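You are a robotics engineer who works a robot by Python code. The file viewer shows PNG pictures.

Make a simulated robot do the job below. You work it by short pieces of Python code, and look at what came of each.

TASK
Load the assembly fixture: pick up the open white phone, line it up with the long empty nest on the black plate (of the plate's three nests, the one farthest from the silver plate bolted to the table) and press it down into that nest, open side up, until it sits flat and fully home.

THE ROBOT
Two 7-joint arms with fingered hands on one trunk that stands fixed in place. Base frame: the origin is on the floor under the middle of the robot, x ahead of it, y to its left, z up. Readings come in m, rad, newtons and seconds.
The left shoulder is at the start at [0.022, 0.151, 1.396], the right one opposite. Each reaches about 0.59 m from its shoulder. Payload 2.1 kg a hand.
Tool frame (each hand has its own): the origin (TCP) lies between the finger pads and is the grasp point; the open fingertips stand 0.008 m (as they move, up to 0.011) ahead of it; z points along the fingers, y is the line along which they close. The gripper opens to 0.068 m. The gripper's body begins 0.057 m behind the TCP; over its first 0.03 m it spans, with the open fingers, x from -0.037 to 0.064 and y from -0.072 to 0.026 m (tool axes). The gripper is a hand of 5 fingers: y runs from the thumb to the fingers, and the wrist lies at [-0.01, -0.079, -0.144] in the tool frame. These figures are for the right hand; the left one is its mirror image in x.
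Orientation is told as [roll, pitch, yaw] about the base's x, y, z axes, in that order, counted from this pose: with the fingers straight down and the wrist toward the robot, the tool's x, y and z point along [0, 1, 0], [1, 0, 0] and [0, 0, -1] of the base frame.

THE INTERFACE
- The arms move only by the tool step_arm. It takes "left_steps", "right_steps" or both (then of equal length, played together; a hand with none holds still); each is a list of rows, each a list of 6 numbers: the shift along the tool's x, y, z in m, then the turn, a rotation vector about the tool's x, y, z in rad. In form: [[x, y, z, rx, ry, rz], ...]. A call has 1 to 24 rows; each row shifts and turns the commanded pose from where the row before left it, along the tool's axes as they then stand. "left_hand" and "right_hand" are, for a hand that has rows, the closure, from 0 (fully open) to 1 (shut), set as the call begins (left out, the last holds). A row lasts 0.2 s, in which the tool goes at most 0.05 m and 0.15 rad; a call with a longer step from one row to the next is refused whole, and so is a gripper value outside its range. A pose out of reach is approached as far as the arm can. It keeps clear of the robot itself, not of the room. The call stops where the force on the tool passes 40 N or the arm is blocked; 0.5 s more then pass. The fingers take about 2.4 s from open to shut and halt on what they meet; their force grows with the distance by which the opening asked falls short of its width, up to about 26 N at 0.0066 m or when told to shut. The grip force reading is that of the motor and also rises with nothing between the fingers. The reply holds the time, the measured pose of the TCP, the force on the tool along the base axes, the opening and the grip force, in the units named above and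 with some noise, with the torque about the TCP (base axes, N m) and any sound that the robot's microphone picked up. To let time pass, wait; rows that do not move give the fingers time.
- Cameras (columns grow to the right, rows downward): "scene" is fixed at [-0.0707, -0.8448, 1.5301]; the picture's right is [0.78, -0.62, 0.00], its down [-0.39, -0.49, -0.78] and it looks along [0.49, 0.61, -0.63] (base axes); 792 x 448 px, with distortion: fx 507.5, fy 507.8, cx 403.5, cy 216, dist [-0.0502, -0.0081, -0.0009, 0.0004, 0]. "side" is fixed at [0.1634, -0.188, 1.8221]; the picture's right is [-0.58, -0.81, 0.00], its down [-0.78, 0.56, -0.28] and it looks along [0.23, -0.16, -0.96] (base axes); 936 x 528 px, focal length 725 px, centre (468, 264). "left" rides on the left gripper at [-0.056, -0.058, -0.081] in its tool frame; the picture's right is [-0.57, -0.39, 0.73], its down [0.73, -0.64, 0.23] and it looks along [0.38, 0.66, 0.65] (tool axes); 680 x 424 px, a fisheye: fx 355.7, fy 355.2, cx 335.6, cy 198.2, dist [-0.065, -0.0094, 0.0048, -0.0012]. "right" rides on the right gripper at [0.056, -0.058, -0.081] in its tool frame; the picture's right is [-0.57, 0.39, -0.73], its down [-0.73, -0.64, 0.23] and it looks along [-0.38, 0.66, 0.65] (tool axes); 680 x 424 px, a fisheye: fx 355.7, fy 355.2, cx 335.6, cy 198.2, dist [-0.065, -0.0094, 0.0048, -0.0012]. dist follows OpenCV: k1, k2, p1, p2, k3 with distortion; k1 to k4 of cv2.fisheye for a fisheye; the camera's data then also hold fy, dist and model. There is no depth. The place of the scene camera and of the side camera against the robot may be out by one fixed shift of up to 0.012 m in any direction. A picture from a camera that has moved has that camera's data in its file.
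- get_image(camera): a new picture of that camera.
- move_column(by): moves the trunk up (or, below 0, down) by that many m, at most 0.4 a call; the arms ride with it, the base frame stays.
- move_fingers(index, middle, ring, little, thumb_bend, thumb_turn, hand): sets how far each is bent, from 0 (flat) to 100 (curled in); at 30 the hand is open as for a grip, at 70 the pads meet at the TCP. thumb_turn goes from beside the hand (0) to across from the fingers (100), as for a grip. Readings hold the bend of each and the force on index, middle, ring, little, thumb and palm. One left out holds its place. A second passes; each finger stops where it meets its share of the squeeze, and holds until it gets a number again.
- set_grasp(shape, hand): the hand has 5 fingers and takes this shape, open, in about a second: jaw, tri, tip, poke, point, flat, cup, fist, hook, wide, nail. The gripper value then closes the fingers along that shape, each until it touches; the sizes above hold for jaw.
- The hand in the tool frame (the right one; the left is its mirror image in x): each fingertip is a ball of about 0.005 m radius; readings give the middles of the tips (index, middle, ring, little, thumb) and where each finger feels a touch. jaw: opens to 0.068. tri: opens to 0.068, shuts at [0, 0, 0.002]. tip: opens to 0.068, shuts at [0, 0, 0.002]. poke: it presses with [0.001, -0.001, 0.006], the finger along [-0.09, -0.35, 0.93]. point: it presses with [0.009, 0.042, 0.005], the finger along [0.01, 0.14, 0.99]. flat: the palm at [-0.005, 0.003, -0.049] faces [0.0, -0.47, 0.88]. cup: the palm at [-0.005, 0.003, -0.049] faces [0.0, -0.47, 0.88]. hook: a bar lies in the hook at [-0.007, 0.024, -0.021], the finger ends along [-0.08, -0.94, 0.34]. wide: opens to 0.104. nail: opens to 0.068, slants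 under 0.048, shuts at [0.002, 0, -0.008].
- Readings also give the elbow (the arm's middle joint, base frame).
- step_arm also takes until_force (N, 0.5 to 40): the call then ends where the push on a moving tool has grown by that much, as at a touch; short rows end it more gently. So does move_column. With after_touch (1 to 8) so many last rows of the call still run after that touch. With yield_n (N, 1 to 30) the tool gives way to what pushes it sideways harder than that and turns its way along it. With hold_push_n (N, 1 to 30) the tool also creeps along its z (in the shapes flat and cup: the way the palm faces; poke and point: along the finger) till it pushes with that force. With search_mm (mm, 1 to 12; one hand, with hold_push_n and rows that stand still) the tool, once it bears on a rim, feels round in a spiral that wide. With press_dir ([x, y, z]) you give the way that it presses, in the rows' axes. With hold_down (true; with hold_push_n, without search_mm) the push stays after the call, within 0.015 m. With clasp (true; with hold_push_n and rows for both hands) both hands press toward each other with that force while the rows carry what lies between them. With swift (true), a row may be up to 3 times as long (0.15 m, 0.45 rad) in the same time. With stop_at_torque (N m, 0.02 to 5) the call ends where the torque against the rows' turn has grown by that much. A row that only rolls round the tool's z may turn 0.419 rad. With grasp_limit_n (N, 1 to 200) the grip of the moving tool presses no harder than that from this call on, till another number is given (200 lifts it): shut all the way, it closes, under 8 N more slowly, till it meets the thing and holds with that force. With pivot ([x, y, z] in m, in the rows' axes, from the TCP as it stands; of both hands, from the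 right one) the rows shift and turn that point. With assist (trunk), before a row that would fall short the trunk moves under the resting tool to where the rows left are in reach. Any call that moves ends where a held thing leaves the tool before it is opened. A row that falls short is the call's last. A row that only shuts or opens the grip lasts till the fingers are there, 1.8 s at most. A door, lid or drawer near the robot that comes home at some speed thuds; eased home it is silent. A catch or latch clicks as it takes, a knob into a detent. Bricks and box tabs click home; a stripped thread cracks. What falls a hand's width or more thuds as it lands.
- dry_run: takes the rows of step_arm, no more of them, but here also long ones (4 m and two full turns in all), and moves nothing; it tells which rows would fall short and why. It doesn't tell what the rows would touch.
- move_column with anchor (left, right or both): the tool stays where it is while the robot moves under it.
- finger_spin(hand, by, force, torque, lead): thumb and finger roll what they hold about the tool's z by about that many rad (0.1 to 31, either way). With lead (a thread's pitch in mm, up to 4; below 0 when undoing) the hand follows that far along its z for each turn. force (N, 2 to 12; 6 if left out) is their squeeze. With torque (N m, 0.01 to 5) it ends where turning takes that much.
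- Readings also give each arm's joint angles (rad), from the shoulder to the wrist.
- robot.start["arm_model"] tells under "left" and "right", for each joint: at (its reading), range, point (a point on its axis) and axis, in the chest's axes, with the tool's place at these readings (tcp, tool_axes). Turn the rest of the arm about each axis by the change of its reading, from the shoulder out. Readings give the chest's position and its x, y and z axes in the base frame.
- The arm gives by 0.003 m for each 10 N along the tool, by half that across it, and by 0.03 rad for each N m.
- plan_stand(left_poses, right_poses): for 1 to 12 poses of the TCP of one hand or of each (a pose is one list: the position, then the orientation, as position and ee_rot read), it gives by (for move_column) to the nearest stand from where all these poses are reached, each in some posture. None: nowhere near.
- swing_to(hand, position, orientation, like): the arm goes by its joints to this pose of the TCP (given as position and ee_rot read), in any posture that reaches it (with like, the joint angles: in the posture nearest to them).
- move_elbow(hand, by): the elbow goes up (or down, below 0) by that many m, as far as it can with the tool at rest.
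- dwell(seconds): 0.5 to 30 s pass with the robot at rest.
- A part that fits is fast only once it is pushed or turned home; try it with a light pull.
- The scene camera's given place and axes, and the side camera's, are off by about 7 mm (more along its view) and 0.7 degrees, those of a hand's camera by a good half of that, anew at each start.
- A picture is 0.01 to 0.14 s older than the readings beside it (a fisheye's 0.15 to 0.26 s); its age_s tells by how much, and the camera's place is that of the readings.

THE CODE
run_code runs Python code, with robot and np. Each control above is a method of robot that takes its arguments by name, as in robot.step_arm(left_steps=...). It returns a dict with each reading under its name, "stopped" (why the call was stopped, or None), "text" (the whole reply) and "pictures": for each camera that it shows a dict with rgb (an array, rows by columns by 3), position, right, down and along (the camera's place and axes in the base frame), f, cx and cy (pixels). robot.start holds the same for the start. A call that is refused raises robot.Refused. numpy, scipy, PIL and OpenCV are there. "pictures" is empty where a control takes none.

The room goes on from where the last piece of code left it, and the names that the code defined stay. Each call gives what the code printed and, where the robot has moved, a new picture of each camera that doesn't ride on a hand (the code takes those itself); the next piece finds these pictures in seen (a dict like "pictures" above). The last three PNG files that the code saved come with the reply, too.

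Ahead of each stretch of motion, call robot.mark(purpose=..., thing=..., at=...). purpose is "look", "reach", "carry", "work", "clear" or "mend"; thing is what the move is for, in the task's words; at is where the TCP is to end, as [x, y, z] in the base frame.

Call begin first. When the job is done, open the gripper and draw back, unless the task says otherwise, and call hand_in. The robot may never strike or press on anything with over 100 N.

Request:
begin()

```text
The code runs in /workdir/runs/start0.
time: 0.0
left_position: [0.2992, -0.0228, 1.2084]
left_ee_rot: [0.001, 0.0, 0.0]
left_force: [0.5, -0.8, 0.7]
left_torque: [0.0, 0.02, 0.0]
left_width: 0.0676
left_grasp_force: 0.1
left_shape: jaw
left_bend: [30.0, 30.0, 30.0, 30.0, 30.0, 97.0]
left_finger forces: [0.1, 0.1, 0.1, 0.0, 0.0, 0.0]
left_fingertips: [[-0.0044, 0.0389, 0.0014], [0.0073, 0.0389, 0.0022], [0.0184, 0.0388, -0.0003], [0.0284, 0.0367, -0.0119], [0.0002, -0.0393, 0.0012]]
left_joint angles: [0.885, 0.192, -1.122, 2.073, 0.316, -1.983, 1.241]
left_elbow: [0.1974, 0.1698, 1.2652]
right_position: [0.1052, -0.3964, 1.1747]
right_ee_rot: [0.001, 0.002, 0.0]
right_force: [-0.1, -0.3, -0.9]
right_torque: [0.0, 0.03, -0.02]
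right_width: 0.0678
right_grasp_force: 0.1
right_shape: jaw
right_bend: [30.0, 30.0, 30.0, 30.0, 30.0, 97.0]
right_finger forces: [0.0, 0.0, 0.0, 0.0, 0.0, 0.1]
right_fingertips: [[0.0037, 0.0379, 0.0017], [-0.0071, 0.039, 0.0028], [-0.0179, 0.0385, 0.0], [-0.0285, 0.0369, -0.0121], [-0.0002, -0.0386, 0.0014]]
right_joint angles: [-0.731, 0.412, 1.326, 2.026, 1.344, -1.492, -0.675]
right_elbow: [-0.1013, -0.2624, 1.2488]
trunk travel left (down, up): [-0.635, 0.269]
chest position: [0.0043, -0.0024, 1.3959]
chest axes: [[0.9999, 0.0002, -0.0115], [-0.0002, 1.0, 0.0018], [0.0115, -0.0018, 0.9999]]
at 0 s; pictures: scene, side
```

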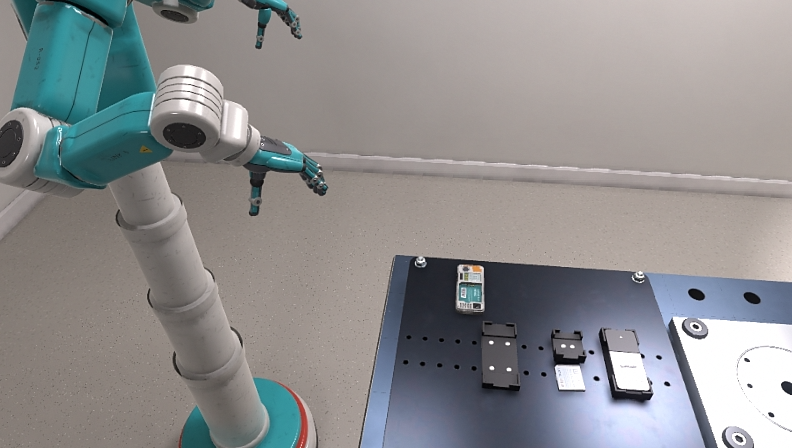

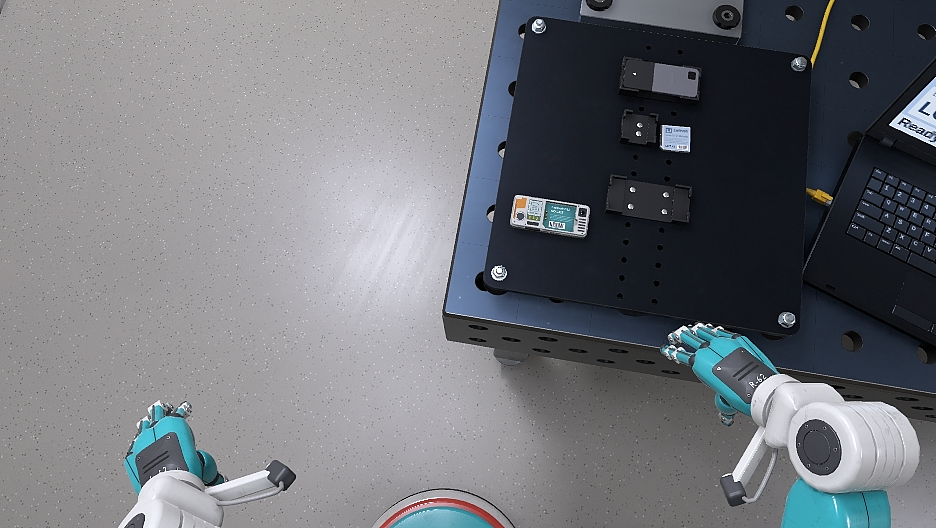

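```python
from PIL import Image
import cv2, json
S=robot.start
print(S.keys())
for k,v in S['pictures'].items():
    print(k,{a:b for a,b in v.items() if a!='rgb'})
print(S['arm_model'])
def crop(p,box,s,name):
    im=Image.fromarray(p['rgb']).crop(box)
    im=im.resize((im.width*s,im.height*s),Image.BICUBIC); im.save(name)
crop(S['pictures']['scene'],(430,245,570,405),7,'a.png')
crop(S['pictures']['side'],(490,155,710,255),6,'b.png')
```

```text
dict_keys(['stopped', 'text', 'time', 'left_position', 'left_ee_rot', 'left_force', 'left_torque', 'left_width', 'left_grasp_force', 'left_shape', 'left_bend', 'left_finger forces', 'left_fingertips', 'left_joint angles', 'left_elbow', 'right_position', 'right_ee_rot', 'right_force', 'right_torque', 'right_width', 'right_grasp_force', 'right_shape', 'right_bend', 'right_finger forces', 'right_fingertips', 'right_joint angles', 'right_elbow', 'trunk travel left (down, up)', 'chest position', 'chest axes', 'pictures', 'arm_model'])
scene {'position': array([-0.0707, -0.8448,  1.5301]), 'right': array([ 0.7806, -0.625 ,  0.    ]), 'down': array([-0.3941, -0.4921, -0.7762]), 'along': array([ 0.4852,  0.6059, -0.6305]), 'f': 507.5, 'cx': 403.5, 'cy': 216.0, 'fy': 507.8, 'dist': array([-0.0502, -0.0081, -0.0009,  0.0004,  0.    ]), 'model': 'radial', 'age_s': 0.019}
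right {'position': array([ 0.0469, -0.3412,  1.256 ]), 'right': array([ 0.388 , -0.5668,  0.7268]), 'down': array([-0.6405, -0.7329, -0.2297]), 'along': array([ 0.6628, -0.3764, -0.6474]), 'f': 355.7, 'cx': 335.6, 'cy': 198.2, 'fy': 355.2, 'dist': array([-0.065 , -0.0094,  0.0048, -0.0012]), 'model': 'fisheye', 'age_s': 0.18}
left {'position': array([ 0.2418, -0.08  ,  1.2917]), 'right': array([-0.3869, -0.5656, -0.7282]), 'down': array([-0.6409,  0.7328, -0.2286]), 'along': array([ 0.6629,  0.3783, -0.646 ]), 'f': 355.7, 'cx': 335.6, 'cy': 198.2, 'fy': 355.2, 'dist': array([-0.065 , -0.0094,  0.0048, -0.0012]), 'model': 'fisheye', 'age_s': 0.22}
side {'position': array([ 0.1634, -0.188 ,  1.8221]), 'right': array([-0.5833, -0.8123,  0.    ]), 'down': array([-0.7802,  0.5603, -0.2781]), 'along': array([ 0.2259, -0.1622, -0.9606]), 'f': 725.3, 'cx': 468.0, 'cy': 264.0, 'age_s': 0.049}
{'left': {'at': [0.88506, 0.19199, -1.1219, 2.07432, 0.3166, -1.98304, 1.24145], 'range': [[-1.15192, 2.96706], [-0.40143, 2.56563], [-2.56563, 2.56563], [0.03491, 2.51327], [-2.86234, 2.86234], [-2.00713, 2.00713], [-3.00197, 3.00197]], 'point': [[0.0176, 0.0942, 0.0], [0.0176, 0.1534, -0.0001], [0.0675, 0.1658, -0.0407], [0.1941, 0.1724, -0.1298], [0.2153, 0.1099, -0.1085], [0.2139, -0.0088, -0.0399], [0.2476, -0.0089, -0.0834]], 'axis': [[0.0, -1.0, 0.0018], [0.6319, 0.0014, 0.7751], [-0.7608, -0.1896, 0.6206], [-0.5051, -0.4274, -0.7498], [0.0102, 0.8657, -0.5004], [-0.7487, -0.3251, -0.5778], [-0.6114, 0.0017, 0.7913]], 'slides': [False, False, False, False, False, False, False], 'tcp': [0.2949, -0.019, -0.1827], 'tool_axes': [[-0.0003, 1.0, -0.0024], [0.9999, 0.0004, 0.0121], [0.0121, -0.0024, -0.9999]]}, 'right': {'at': [-0.73147, 0.41137, 1.32593, 2.02615, 1.34408, -1.49313, -0.67527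], 'range': [[-1.15192, 2.96706], [-0.40143, 2.56563], [-2.56563, 2.56563], [0.03491, 2.51327], [-2.86234, 2.86234], [-2.00713, 2.00713], [-3.00197, 3.00197]], 'point': [[0.0176, -0.0891, 0.0004], [0.0176, -0.1483, 0.0005], [-0.0224, -0.1746, -0.0442], [-0.1047, -0.2585, -0.1453], [-0.0709, -0.3177, -0.1325], [0.02, -0.4029, -0.0755], [0.0536, -0.403, -0.119]], 'axis': [[0.0, -1.0, 0.0018], [-0.7454, 0.0012, 0.6667], [-0.611, -0.4012, -0.6824], [-0.6585, -0.2208, 0.7194], [0.6633, -0.622, 0.4162], [-0.4945, -0.7816, -0.3801], [0.6115, -0.0021, -0.7912]], 'slides': [False, False, False, False, False, False, False], 'tcp': [0.101, -0.3934, -0.2184], 'tool_axes': [[-0.0001, 1.0, -0.0027], [0.9999, 0.0001, 0.0122], [0.0122, -0.0027, -0.9999]]}}
at 0 s; pictures: a.png, b.png
```

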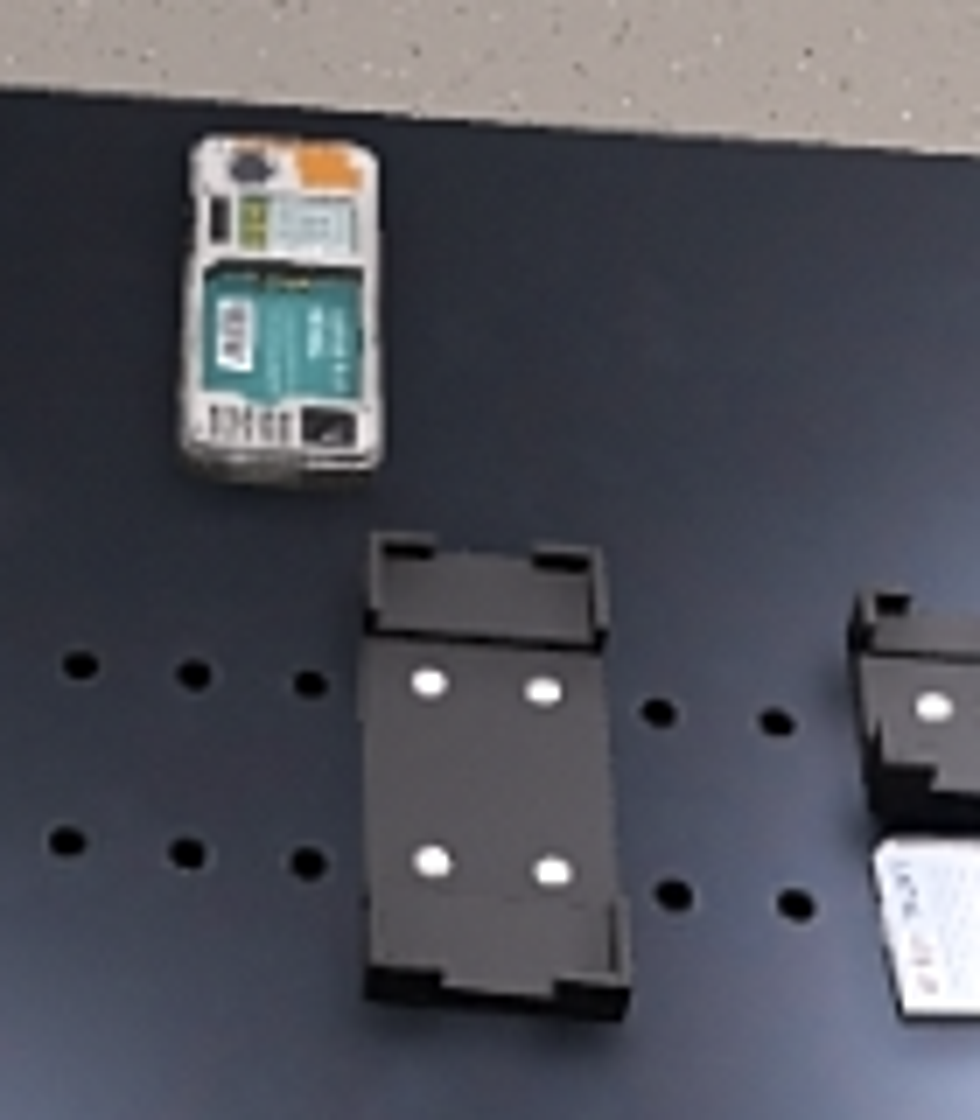

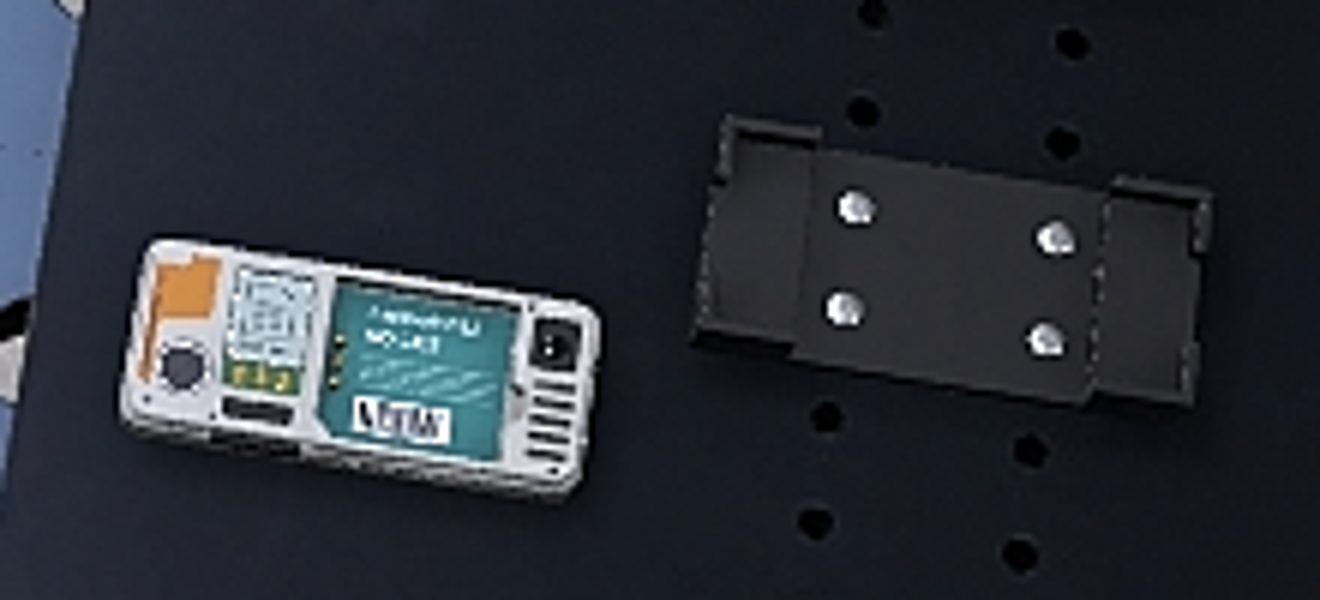

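```python
def getp(cam):
    r=robot.get_image(camera=cam)
    if 'pictures' in r: return r['pictures'][cam]
    return r
def avg(cam,n=8):
    ps=[getp(cam) for i in range(n)]
    p=dict(ps[-1]); p['rgb']=np.clip(np.mean([q['rgb'].astype(float) for q in ps],0)+.5,0,255).astype(np.uint8)
    for k in ['position','right','down','along']: p[k]=np.mean([q[k] for q in ps],0)
    return p
P0={c:avg(c) for c in ['scene','side','right']}
def gam(im,g): return (255*(im/255.)**g).astype(np.uint8)
def crop(p,box,s,name,g=1):
    im=Image.fromarray(gam(p['rgb'],g)).crop(box)
    im=im.resize((im.width*s,im.height*s),Image.BICUBIC); im.save(name)
crop(P0['right'],(0,0,680,424),2,'c.png')
crop(P0['scene'],(390,240,680,420),5,'a.png',.7)
crop(P0['side'],(470,10,830,345),4,'b.png',.6)
```

```text
at 0 s; pictures: c.png, a.png, b.png
```

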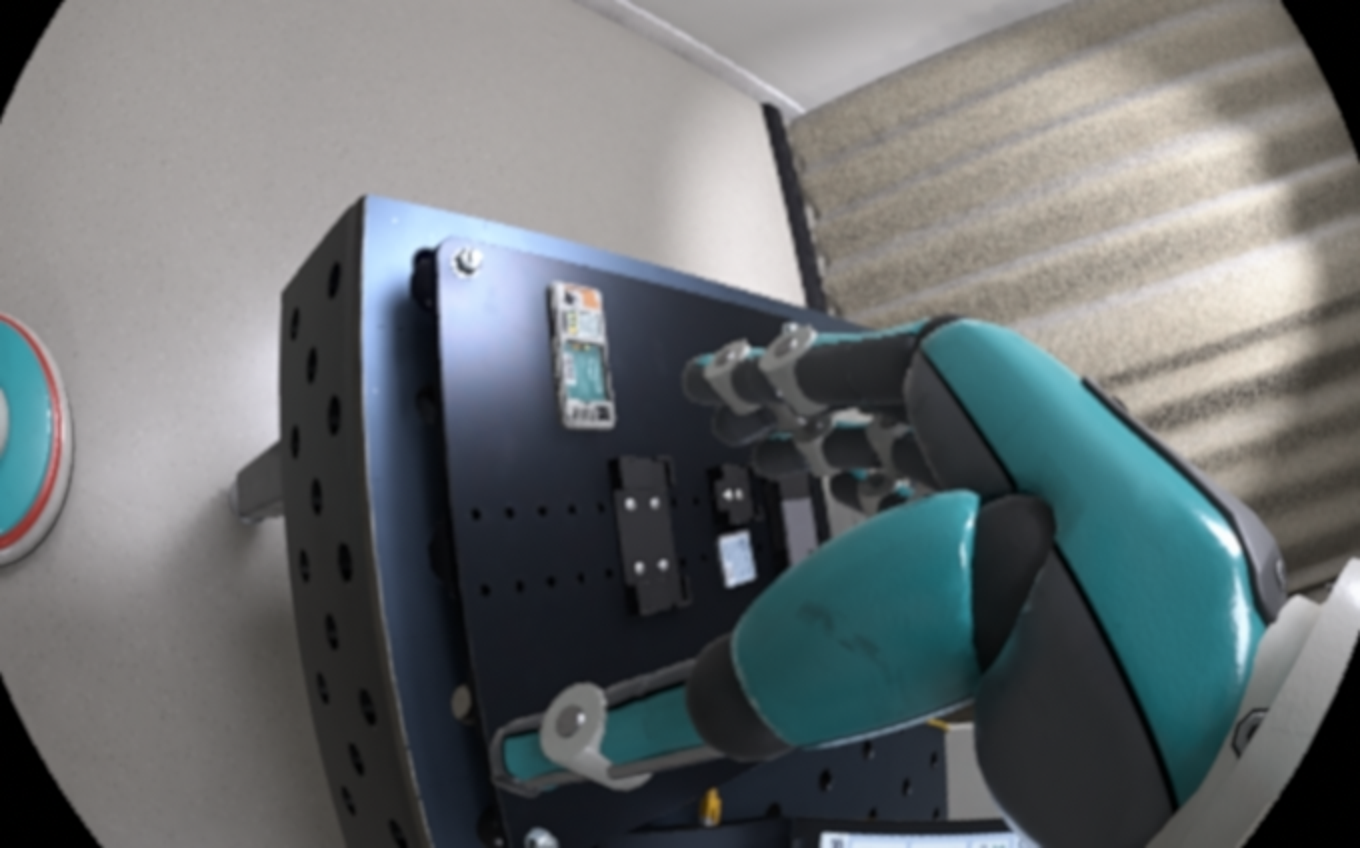

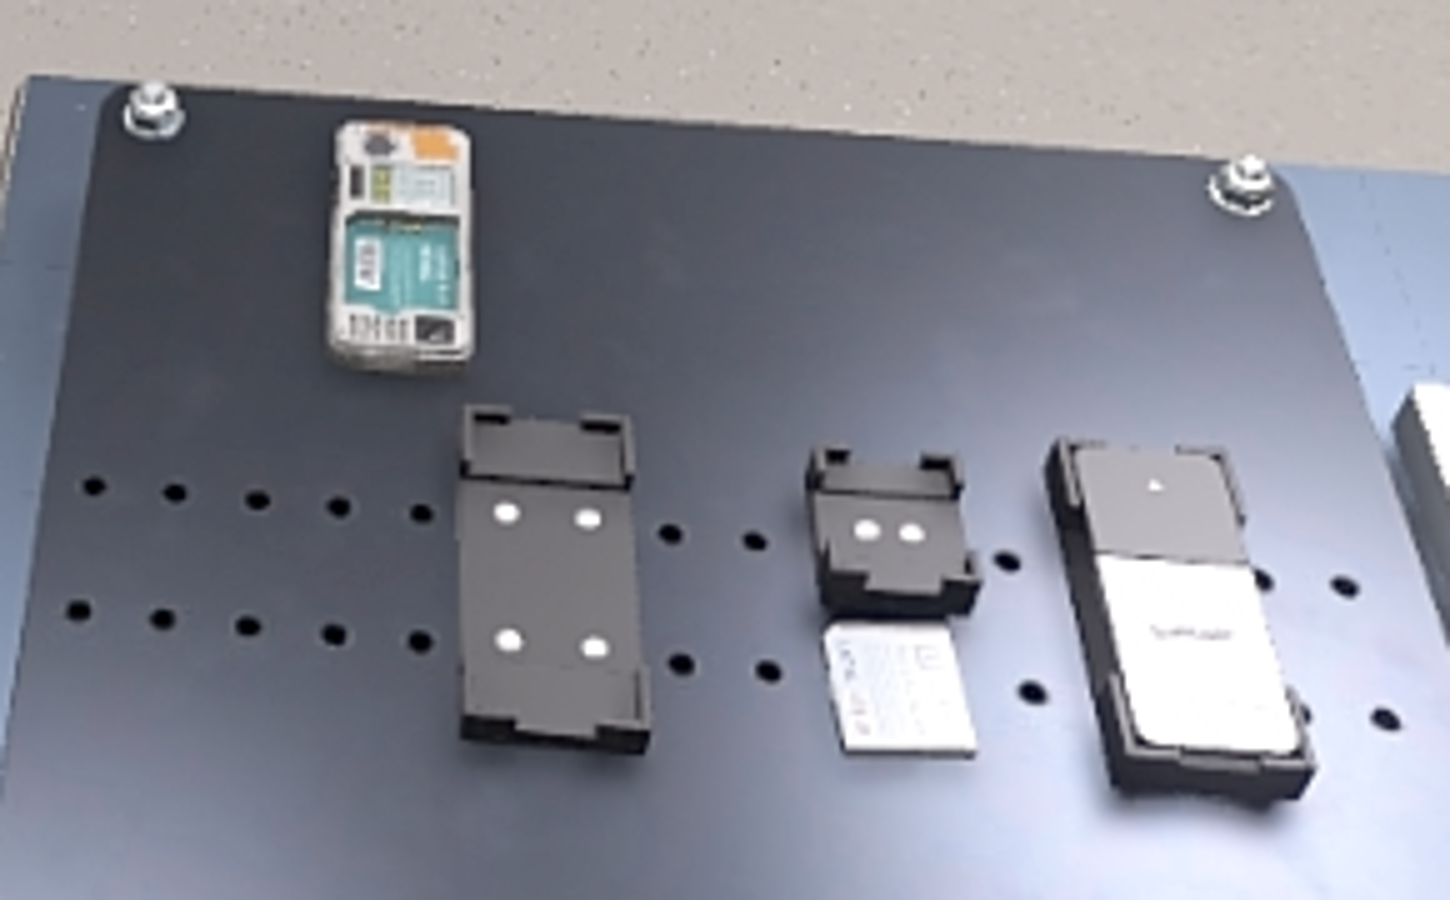

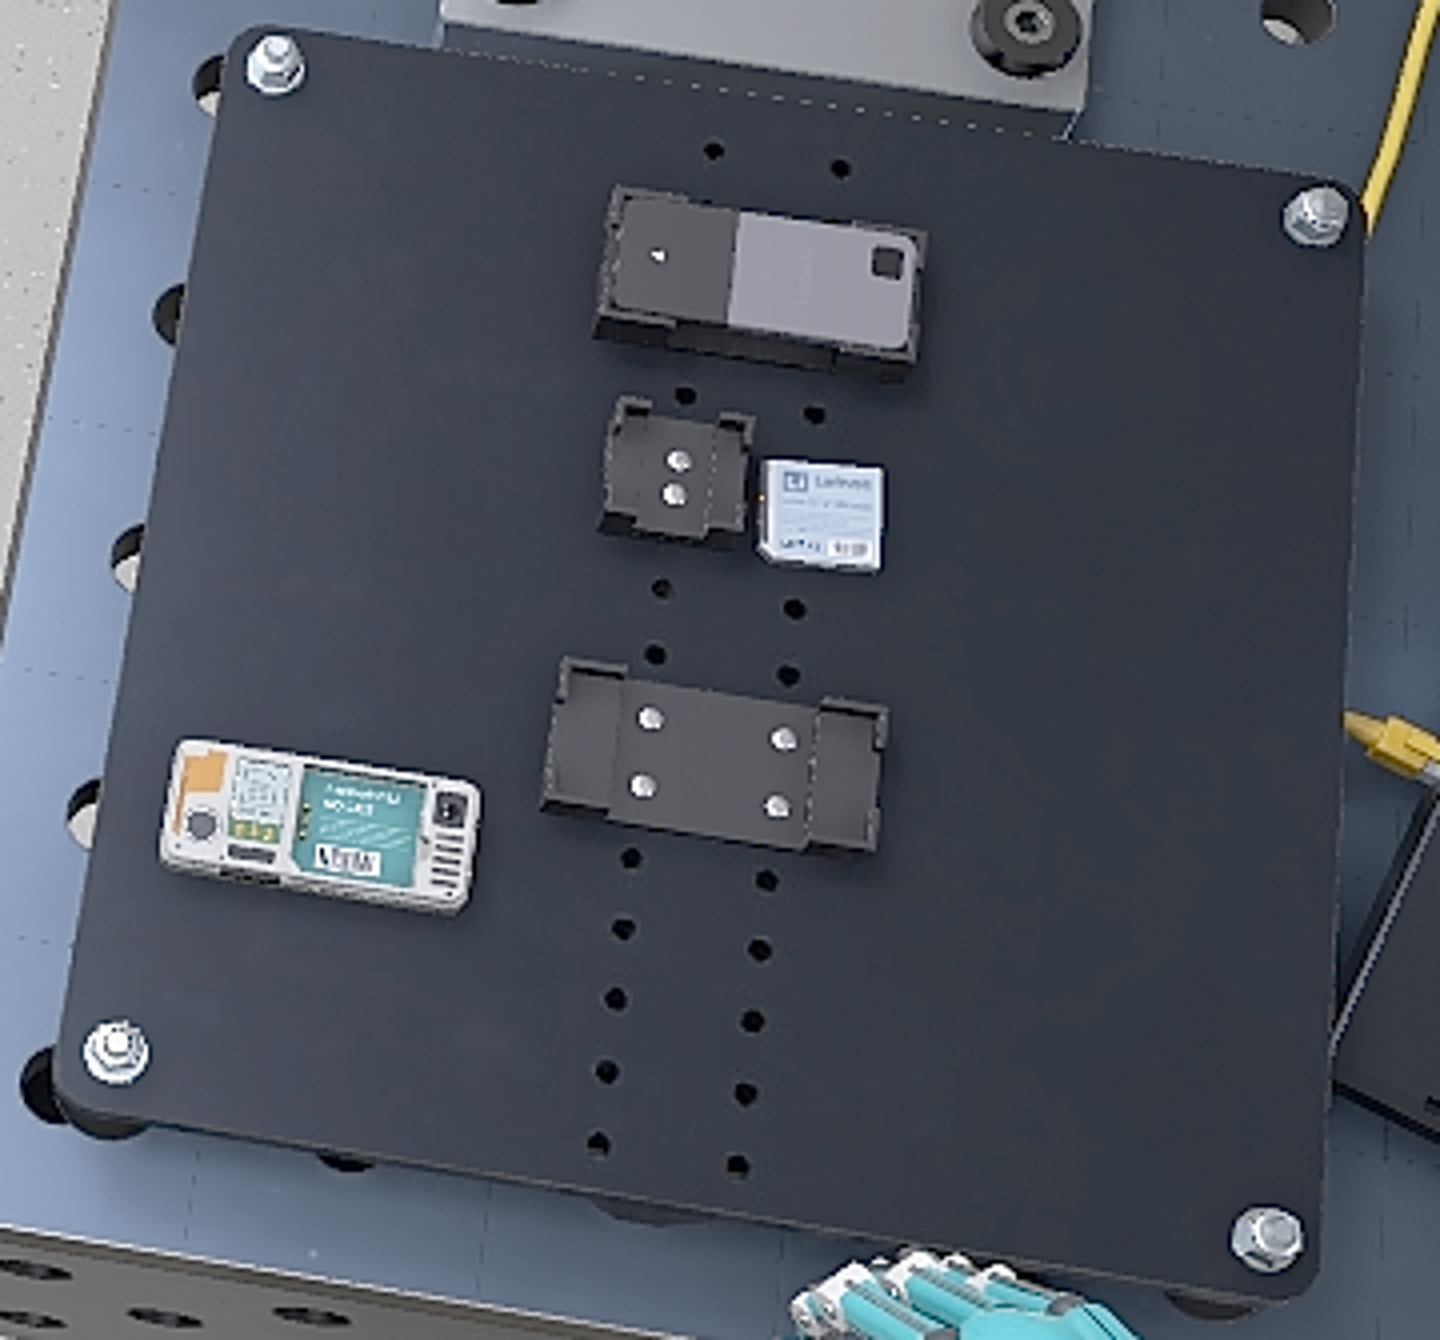

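```python
from scipy.spatial.transform import Rotation as Rot
from scipy.optimize import least_squares
np.set_printoptions(precision=4,suppress=True,linewidth=160)
def camR(p):
    M=np.array([p['right'],p['down'],p['along']]).T
    u,s,vt=np.linalg.svd(M); return u@vt
def projc(p,Xc):
    Xc=np.atleast_2d(Xc)
    fx=p['f'];fy=p.get('fy',fx)
    if p.get('model')=='fisheye':
        r=np.hypot(Xc[:,0],Xc[:,1]); th=np.arctan2(r,Xc[:,2]); k=p['dist']
        td=th*(1+k[0]*th**2+k[1]*th**4+k[2]*th**6+k[3]*th**8)
        x=Xc[:,0]/np.maximum(r,1e-12)*td; y=Xc[:,1]/np.maximum(r,1e-12)*td
    else:
        x=Xc[:,0]/Xc[:,2]; y=Xc[:,1]/Xc[:,2]
        if 'dist' in p:
            k1,k2,p1,p2,k3=p['dist']; r2=x*x+y*y; d=1+k1*r2+k2*r2*r2+k3*r2**3
            x,y=x*d+2*p1*x*y+p2*(r2+2*x*x), y*d+p1*(r2+2*y*y)+2*p2*x*y
    return np.c_[fx*x+p['cx'],fy*y+p['cy']]
def proj(p,X):
    return projc(p,(np.atleast_2d(X)-p['position'])@camR(p))
def ray(p,uv):
    K=np.array([[p['f'],0,p['cx']],[0,p.get('fy',p['f']),p['cy']],[0,0,1]])
    uv=np.array(uv,float).reshape(1,1,2)
    if p.get('model')=='fisheye': xy=cv2.fisheye.undistortPoints(uv,K,np.array(p['dist'])).ravel()
    else: xy=cv2.undistortPoints(uv,K,np.array(p.get('dist',np.zeros(5)))).ravel()
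    d=camR(p)@np.r_[xy,1]; return d/np.linalg.norm(d)
def onz(p,uv,z):
    d=ray(p,uv); return p['position']+d*(z-p['position'][2])/d[2]
def tri(obs):
    A=np.zeros((3,3));b=np.zeros(3)
    for p,uv in obs:
        d=ray(p,uv);M=np.eye(3)-np.outer(d,d);A+=M;b+=M@p['position']
    return np.linalg.solve(A,b)
def blob(p,uv,r,sign):
    g=p['rgb'].astype(float).mean(2); u,v=uv
    yy,xx=np.mgrid[:g.shape[0],:g.shape[1]]
    for it in range(4):
        d=np.hypot(xx-u,yy-v); bg=np.median(g[(d>r)&(d<r+2)])
        w=np.clip(sign*(g-bg),0,None)*(d<=r); w=np.clip(w-0.2*w.max(),0,0.6*w.max())
        u=(w*xx).sum()/w.sum(); v=(w*yy).sum()/w.sum()
    return np.array([u,v])
def cv(box,s,d): return {k:np.array([box[0]+v[0]/s-.5,box[1]+v[1]/s-.5]) for k,v in d.items()}
O={}
O['scene']=cv((390,240),5,dict(A0=(94,486),A1=(175,493),A2=(257,500),A3=(339,507),A4=(421,513),SA5=(506,512),SA6=(588,518),A7=(670,534),A8=(754,541),A11=(1007,561),A15=(1345,587),B0=(78,611),B1=(162,619),B2=(247,626),B3=(334,634),B4=(419,641),SB5=(509,640),SB6=(594,647),B7=(681,664),B8=(768,671),B11=(1032,692),B15=(1385,718),S1=(866,530),S2=(912,533)))
O['side']=cv((470,10),4,dict(A0=(598,1143),A1=(607,1071),A2=(615,999),A3=(623,929),A4=(631,858),SA5=(643,786),SA6=(651,718),A7=(655,655),A8=(662,589),A11=(685,395),A15=(713,151),B0=(737,1166),B1=(745,1093),B2=(752,1021),B3=(759,950),B4=(766,881),SB5=(777,806),SB6=(784,738),B7=(788,675),B8=(794,609),B11=(814,414),B15=(840,168),S1=(674,494),S2=(679,461)))
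O['right']=cv((0,0),2,dict(A0=(475,514),A1=(509,512),A2=(542,511),A3=(573,509),A4=(601,508),SA5=(630,503),SA6=(655,502),A8=(697,501),B0=(485,590),B1=(519,586),B2=(551,581),B3=(581,577),B4=(608,573),SB5=(639,567),SB6=(663,564)))
for c in O:
    for k in O[c]:
        O[c][k]=blob(P0[c],O[c][k],4.2,1 if k[0]=='S' else -1)
for k in O['scene']:
    a=tri([(P0[c],O[c][k]) for c in ['scene','side']])
    s=f"{k} {a} {proj(P0['side'],a)[0]-O['side'][k]}"
    if k in O['right']:
        b=tri([(P0[c],O[c][k]) for c in O]); s+=f" all {b} {proj(P0['right'],a)[0]-O['right'][k]}"
    print(s)
```

```text
A0 [ 0.231  -0.4773  0.9095] [-0.2502 -1.1987] all [ 0.2286 -0.4768  0.9037] [ 8.8679 -5.6187]
A1 [ 0.2481 -0.4945  0.9096] [-0.238  -1.2515] all [ 0.246  -0.4941  0.9034] [ 8.7942 -5.3637]
A2 [ 0.2655 -0.5122  0.91  ] [-0.2061 -1.2032] all [ 0.2637 -0.5119  0.9035] [ 8.6073 -4.8725]
A3 [ 0.2827 -0.5295  0.9102] [-0.1674 -1.0962] all [ 0.2812 -0.5292  0.9032] [ 8.7574 -4.7139]
A4 [ 0.3002 -0.5469  0.9106] [-0.1261 -0.9414] all [ 0.299  -0.5468  0.9035] [ 8.3046 -4.3754]
SA5 [ 0.3175 -0.5642  0.9145] [-0.1255 -1.1092] all [ 0.317  -0.5638  0.9065] [ 8.6869 -3.3307]
SA6 [ 0.3345 -0.5814  0.9151] [-0.0958 -1.0151] all [ 0.3341 -0.5812  0.9068] [ 8.7365 -3.4396]
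A7 [ 0.3517 -0.5991  0.9117] [-0.059  -0.7635]
A8 [ 0.3693 -0.6166  0.9115] [-0.039  -0.6651] all [ 0.3693 -0.6169  0.903 ] [ 8.0117 -3.4716]
A11 [ 0.4204 -0.6689  0.9129] [-0.0023 -0.5332]
A15 [ 0.4891 -0.7382  0.9139] [ 0.0237 -0.3784]
B0 [ 0.1991 -0.509   0.91  ] [-0.3065 -1.3547] all [ 0.1966 -0.5085  0.9047] [ 8.6862 -5.2867]
B1 [ 0.2162 -0.5263  0.9099] [-0.2873 -1.3946] all [ 0.2139 -0.526   0.9046] [ 8.0644 -5.0216]
B2 [ 0.2336 -0.5436  0.9104] [-0.2344 -1.2614] all [ 0.2316 -0.5432  0.9042] [ 8.5006 -4.5447]
B3 [ 0.2508 -0.5612  0.9105] [-0.1923 -1.1631] all [ 0.2491 -0.5609  0.9039] [ 8.5344 -4.3749]
B4 [ 0.268  -0.5785  0.9108] [-0.1669 -1.1559] all [ 0.2667 -0.5783  0.9038] [ 8.3566 -3.9162]
SB5 [ 0.2855 -0.5958  0.9152] [-0.1486 -1.2188] all [ 0.2848 -0.5955  0.9075] [ 8.5145 -2.9261]
SB6 [ 0.3026 -0.6128  0.9154] [-0.1105 -1.0877] all [ 0.302  -0.6128  0.9074] [ 8.5235 -3.2887]
B7 [ 0.3196 -0.6309  0.912 ] [-0.0793 -0.9636]
B8 [ 0.3368 -0.6481  0.9124] [-0.0492 -0.7878]
B11 [ 0.3885 -0.7004  0.9133] [-0.0018 -0.5122]
B15 [ 0.4568 -0.7696  0.9148] [ 0.0189 -0.2732]
S1 [ 0.3921 -0.6378  0.9198] [-0.0215 -0.6756]
S2 [ 0.4011 -0.6469  0.9202] [-0.0149 -0.6724]
at 0 s; pictures: none, as the robot has not moved
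```

```python
R0=np.array([[0,1,0],[1,0,0],[0,0,-1.]]).T
def toolR(rpy): return Rot.from_euler('xyz',rpy).as_matrix()@R0
# views: name -> dict(p, cam, obs)
V={'scene':dict(p=P0['scene'],cam='scene',obs=O['scene']),'side':dict(p=P0['side'],cam='side',obs=O['side']),'r0':dict(p=P0['right'],cam='right',obs=O['right'])}
def corr(p,e):
    q=dict(p);R=camR(p);R2=R@Rot.from_rotvec(e[3:6]).as_matrix()
    q['position']=p['position']+R@e[:3];q['right'],q['down'],q['along']=R2.T
    return q
def BA(V,verbose=True):
    from collections import Counter
    cnt=Counter(k for v in V.values() for k in v['obs'])
    names=[k for k in cnt if cnt[k]>1]
    X0=np.array([tri([(v['p'],v['obs'][k]) for v in V.values() if k in v['obs']]) for k in names])
    cams=['scene','side','right']; hv=[n for n in V if V[n]['cam']=='right']
    holes=[i for i,k in enumerate(names) if k[0] in 'AB' and k[1:].isdigit()]
    def unpack(x):
        E={c:x[6*i:6*i+6] for i,c in enumerate(cams)}
        H={n:x[19+6*i:25+6*i] for i,n in enumerate(hv)}
        return E,x[18],H,x[19+6*len(hv):].reshape(-1,3)
    def cam(n,E,H):
        q=corr(V[n]['p'],E[V[n]['cam']])
        return corr(q,H[n]) if n in H else q
    def f(x,det=False):
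        E,z,H,X=unpack(x);r=[];D={}
        for n,v in V.items():
            ks=[k for k in v['obs'] if k in names]
            e=proj(cam(n,E,H),X[[names.index(k) for k in ks]])-np.array([v['obs'][k] for k in ks])
            D[n]=dict(zip(ks,e)); r.append(e.ravel()/0.3)
        if det: return D
        for c in cams:
            s=0.6 if c=='right' else 1
            r.append(E[c]/(s*np.array([.006,.006,.008,.009,.009,.009])))
        for n in H: r.append(H[n]/np.array([.0004]*3+[.001]*3))
        r.append((X[holes,2]-z)/0.0001)
        return np.concatenate(r)
    x0=np.r_[np.zeros(18),0.9,np.zeros(6*len(hv)),X0.ravel()]
    s=least_squares(f,x0,x_scale=0.001,loss='soft_l1',f_scale=2.5)
    E,z,H,X=unpack(s.x); C=np.linalg.inv(s.jac.T@s.jac); sd=np.sqrt(np.diag(C))
    if verbose:
        print('E',E,'z',z,'sd',sd[18],'pt sd',sd[-3:])
        for n,d in f(s.x,True).items(): print(n,'rms',np.sqrt(np.mean(np.square(list(d.values())))),{k:e.round(1) for k,e in d.items() if np.abs(e).max()>.8},H.get(n))
    return E,z,dict(zip(names,X)),{n:cam(n,E,H) for n in V}
E,zp,X,C=BA(V)
for k in X: print(k,X[k])
print(np.linalg.norm(X['A15']-X['A0'])/15,np.linalg.norm(X['A0']-X['B0']))
crop(P0['scene'],(445,255,535,400),9,'a.png',.7)
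crop(P0['side'],(500,165,700,245),8,'b.png',.6)
crop(P0['right'],(260,130,360,320),7,'c.png',.7)
```

```text
E {'scene': array([-0.0015,  0.0042, -0.0049, -0.0043, -0.0054,  0.    ]), 'side': array([ 0.0022,  0.0019,  0.0025, -0.0052, -0.0031, -0.0092]), 'right': array([ 0.0011, -0.0029,  0.0005, -0.0004,  0.0019,  0.0045])} z 0.8983107130240532 sd 0.006950623171973133 pt sd [0.0059 0.005  0.0069]
scene rms 0.06598569439626259 {} None
side rms 0.10810002561545064 {} None
r0 rms 0.14981021709315268 {} [ 0.     -0.      0.     -0.      0.0001  0.0001]
A0 [ 0.2268 -0.4761  0.8983]
A1 [ 0.2443 -0.4934  0.8983]
A2 [ 0.2621 -0.5112  0.8983]
A3 [ 0.2797 -0.5285  0.8983]
A4 [ 0.2977 -0.5461  0.8983]
SA5 [ 0.3156 -0.5631  0.9017]
SA6 [ 0.3329 -0.5804  0.9019]
A7 [ 0.3505 -0.5984  0.8983]
A8 [ 0.3682 -0.6161  0.8983]
A11 [ 0.4211 -0.6687  0.8983]
A15 [ 0.4916 -0.7386  0.8983]
B0 [ 0.1949 -0.5083  0.8983]
B1 [ 0.2124 -0.5259  0.8983]
B2 [ 0.2302 -0.543   0.8983]
B3 [ 0.2477 -0.5607  0.8983]
B4 [ 0.2655 -0.5781  0.8983]
SB5 [ 0.2837 -0.5952  0.9022]
SB6 [ 0.301  -0.6125  0.902 ]
B7 [ 0.3184 -0.6308  0.8983]
B8 [ 0.3361 -0.6481  0.8983]
B11 [ 0.3892 -0.7008  0.8983]
B15 [ 0.4596 -0.7709  0.8983]
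S1 [ 0.392  -0.6373  0.9058]
S2 [ 0.4013 -0.6465  0.906 ]
0.02485407033876315 0.045311929556905814
at 0 s; pictures: a.png, b.png, c.png
```

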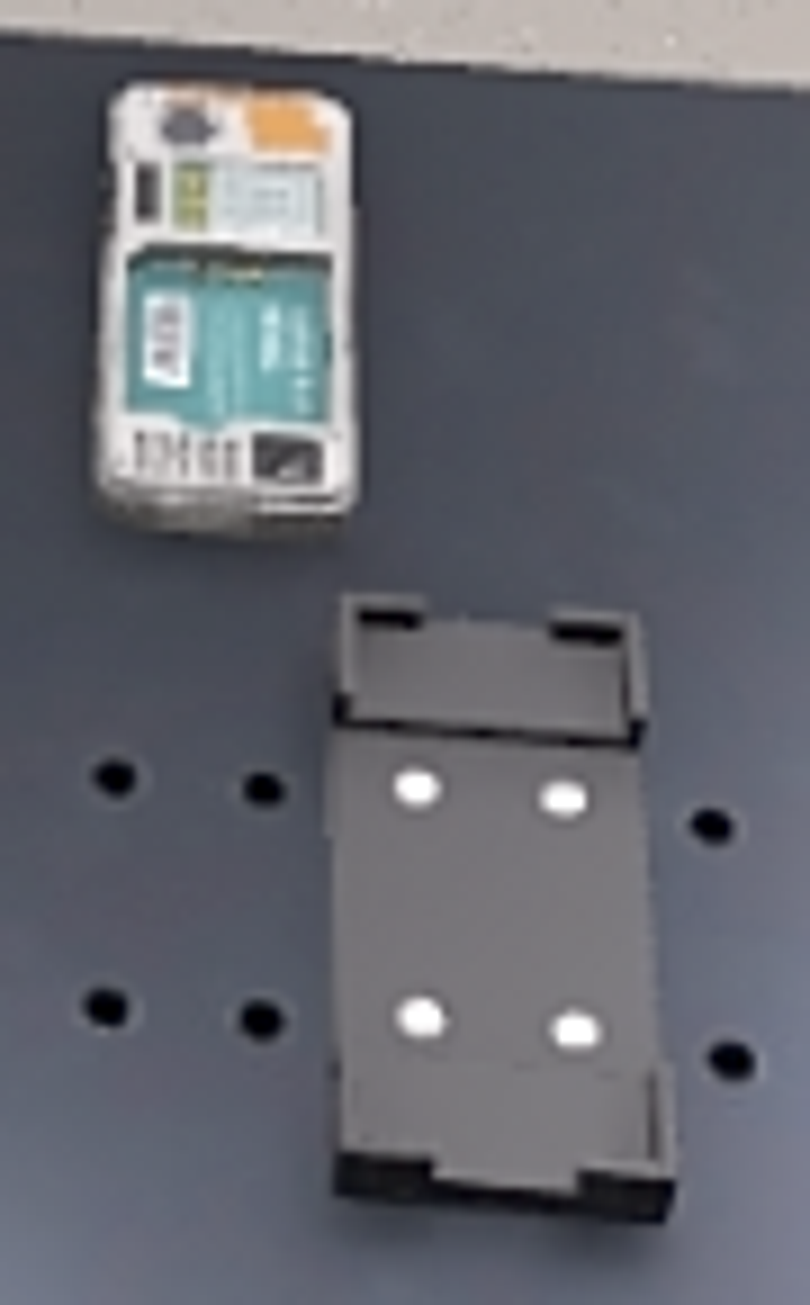

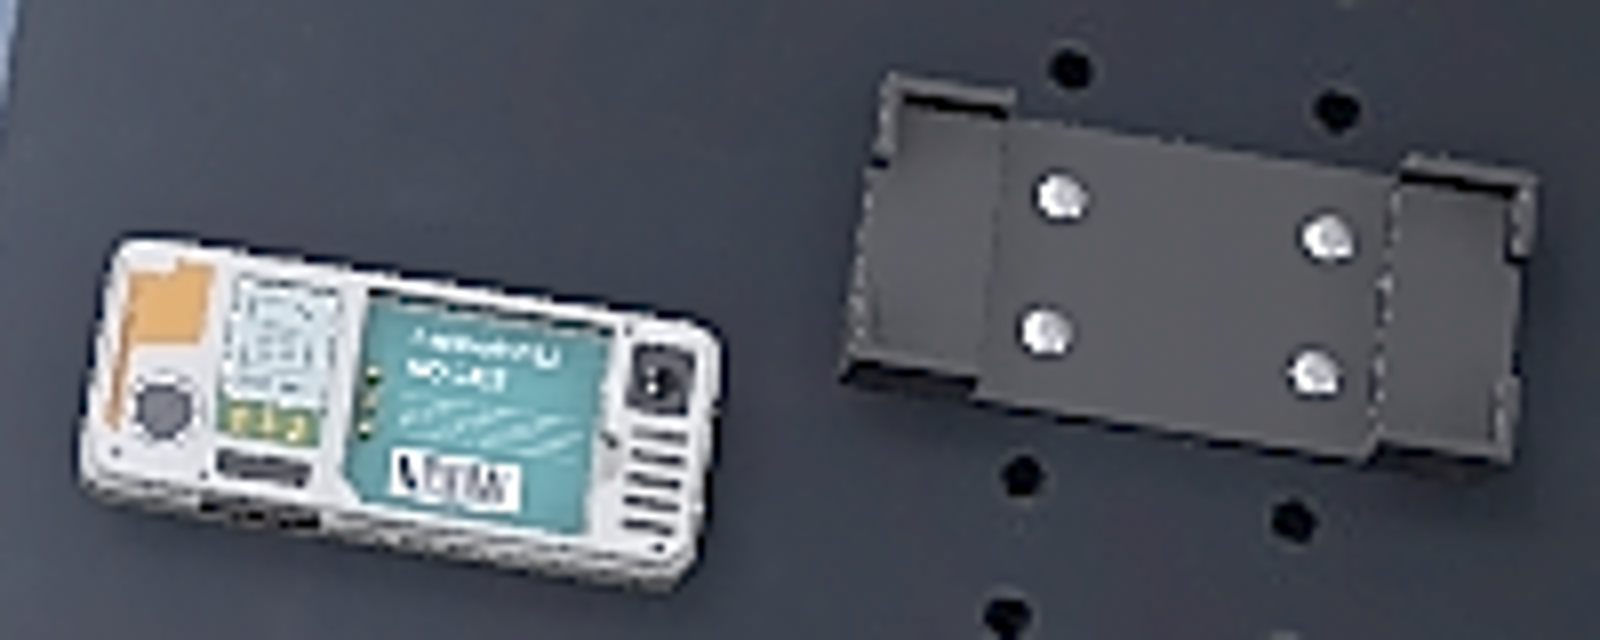

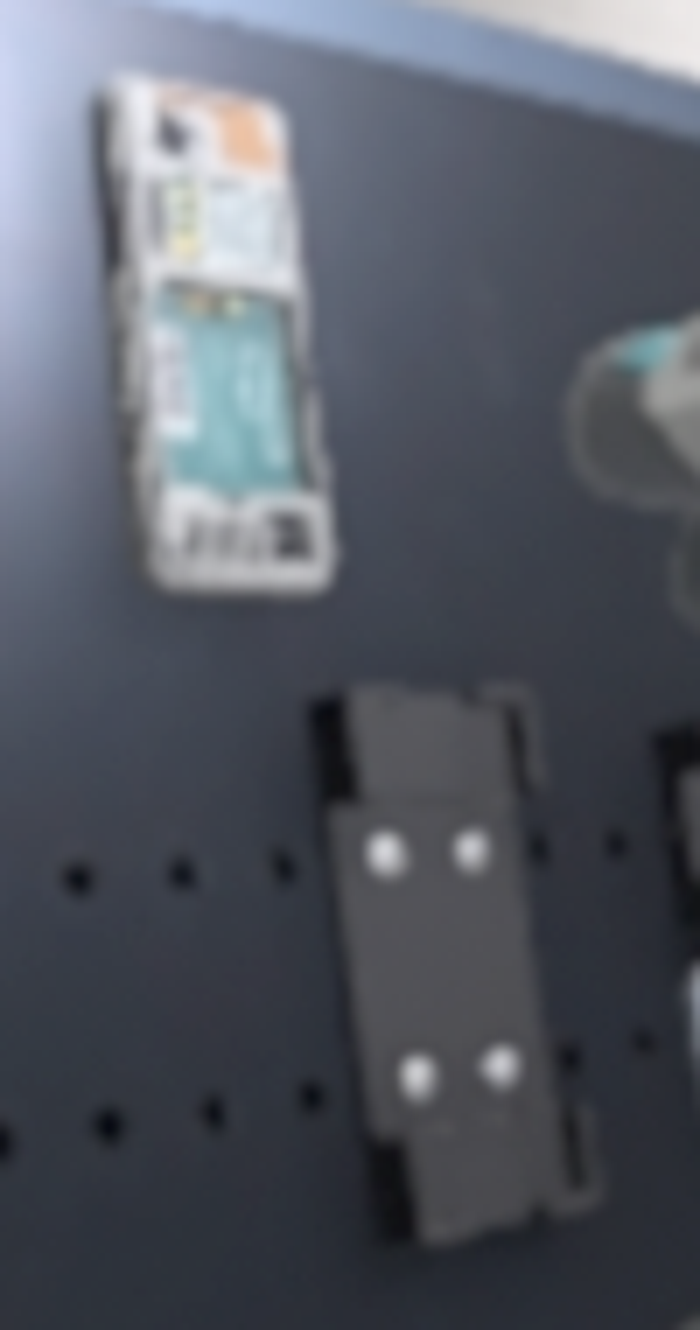

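```python
sc=cv((445,255),9,dict(n1=(340,595),n2=(641,613),n3=(676,1180),n4=(335,1151),spk=(188,126),camr=(287,456),sd=(147,193),bc=(168,340),fl1=(352,722),b4=(335,1195),b3=(668,1222)))
si=cv((500,165),8,dict(n1=(846,358),n2=(887,72),n3=(1538,174),n4=(1508,460),spk=(163,410),camr=(662,379),sd=(263,468),bc=(456,481)))
for k in si:
    x=tri([(C['scene'],sc[k]),(C['side'],si[k])]);print(k,x,proj(C['side'],x)[0]-si[k])
def ortho(p,c,yaw,z,L=0.14,W=0.08,res=0.0001,g=.7):
    # image: columns along long axis u (yaw), rows along -v
    u=np.array([np.cos(yaw),np.sin(yaw),0]);v=np.array([-np.sin(yaw),np.cos(yaw),0])
    a=np.arange(-L/2,L/2,res);b=np.arange(W/2,-W/2,-res)
    A,B=np.meshgrid(a,b);P=np.r_[c[:2],z]+A[...,None]*u+B[...,None]*v
    uv=proj(p,P.reshape(-1,3)).reshape(*A.shape,2).astype(np.float32)
    return cv2.remap(gam(p['rgb'],g),uv[...,0],uv[...,1],cv2.INTER_CUBIC)
pc=onz(C['side'],(550,215.5),0.911);print(pc)
nc=np.mean([X[k] for k in ['SA5','SA6','SB5','SB6']],0);print(nc)
d=X['A15']-X['A0']+X['B15']-X['B0'];ny=np.arctan2(d[1],d[0])+np.pi/2;print(np.degrees(ny))
Image.fromarray(np.vstack([ortho(C[n],pc,ny,0.911,W=.07) for n in ['side','scene']])).save('a.png')
Image.fromarray(np.vstack([ortho(C[n],nc,ny,0.912,W=.07) for n in ['side','scene']])).save('b.png')
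print(robot.plan_stand(right_poses=[[*pc[:2],z,0,0,-np.pi/4] for z in (0.905,1.0)]+[[*nc[:2],z,0,0,-np.pi/4] for z in (0.905,1.0)]))
```

```text
n1 [ 0.3294 -0.5305  0.9098] [-0.0039 -0.0352]
n2 [ 0.3652 -0.5667  0.9122] [0.0055 0.0732]
n3 [ 0.2876 -0.6443  0.9122] [0.028  0.3093]
n4 [ 0.2513 -0.6078  0.9116] [0.0688 0.4996]
spk [ 0.3875 -0.4321  0.9096] [-0.0077 -0.0676]
camr [ 0.3439 -0.5029  0.9105] [0.0006 0.0057]
sd [ 0.3698 -0.4397  0.9091] [0.0018 0.015 ]
bc [ 0.3506 -0.466   0.9043] [-0.0033 -0.0264]
[ 0.3644 -0.4646  0.911 ]
[ 0.3083 -0.5878  0.9019]
45.23649736341617
{'stopped': None, 'text': 'by: None', 'by': None, 'pictures': {}}
at 0 s; pictures: scene, side, a.png, b.png
```

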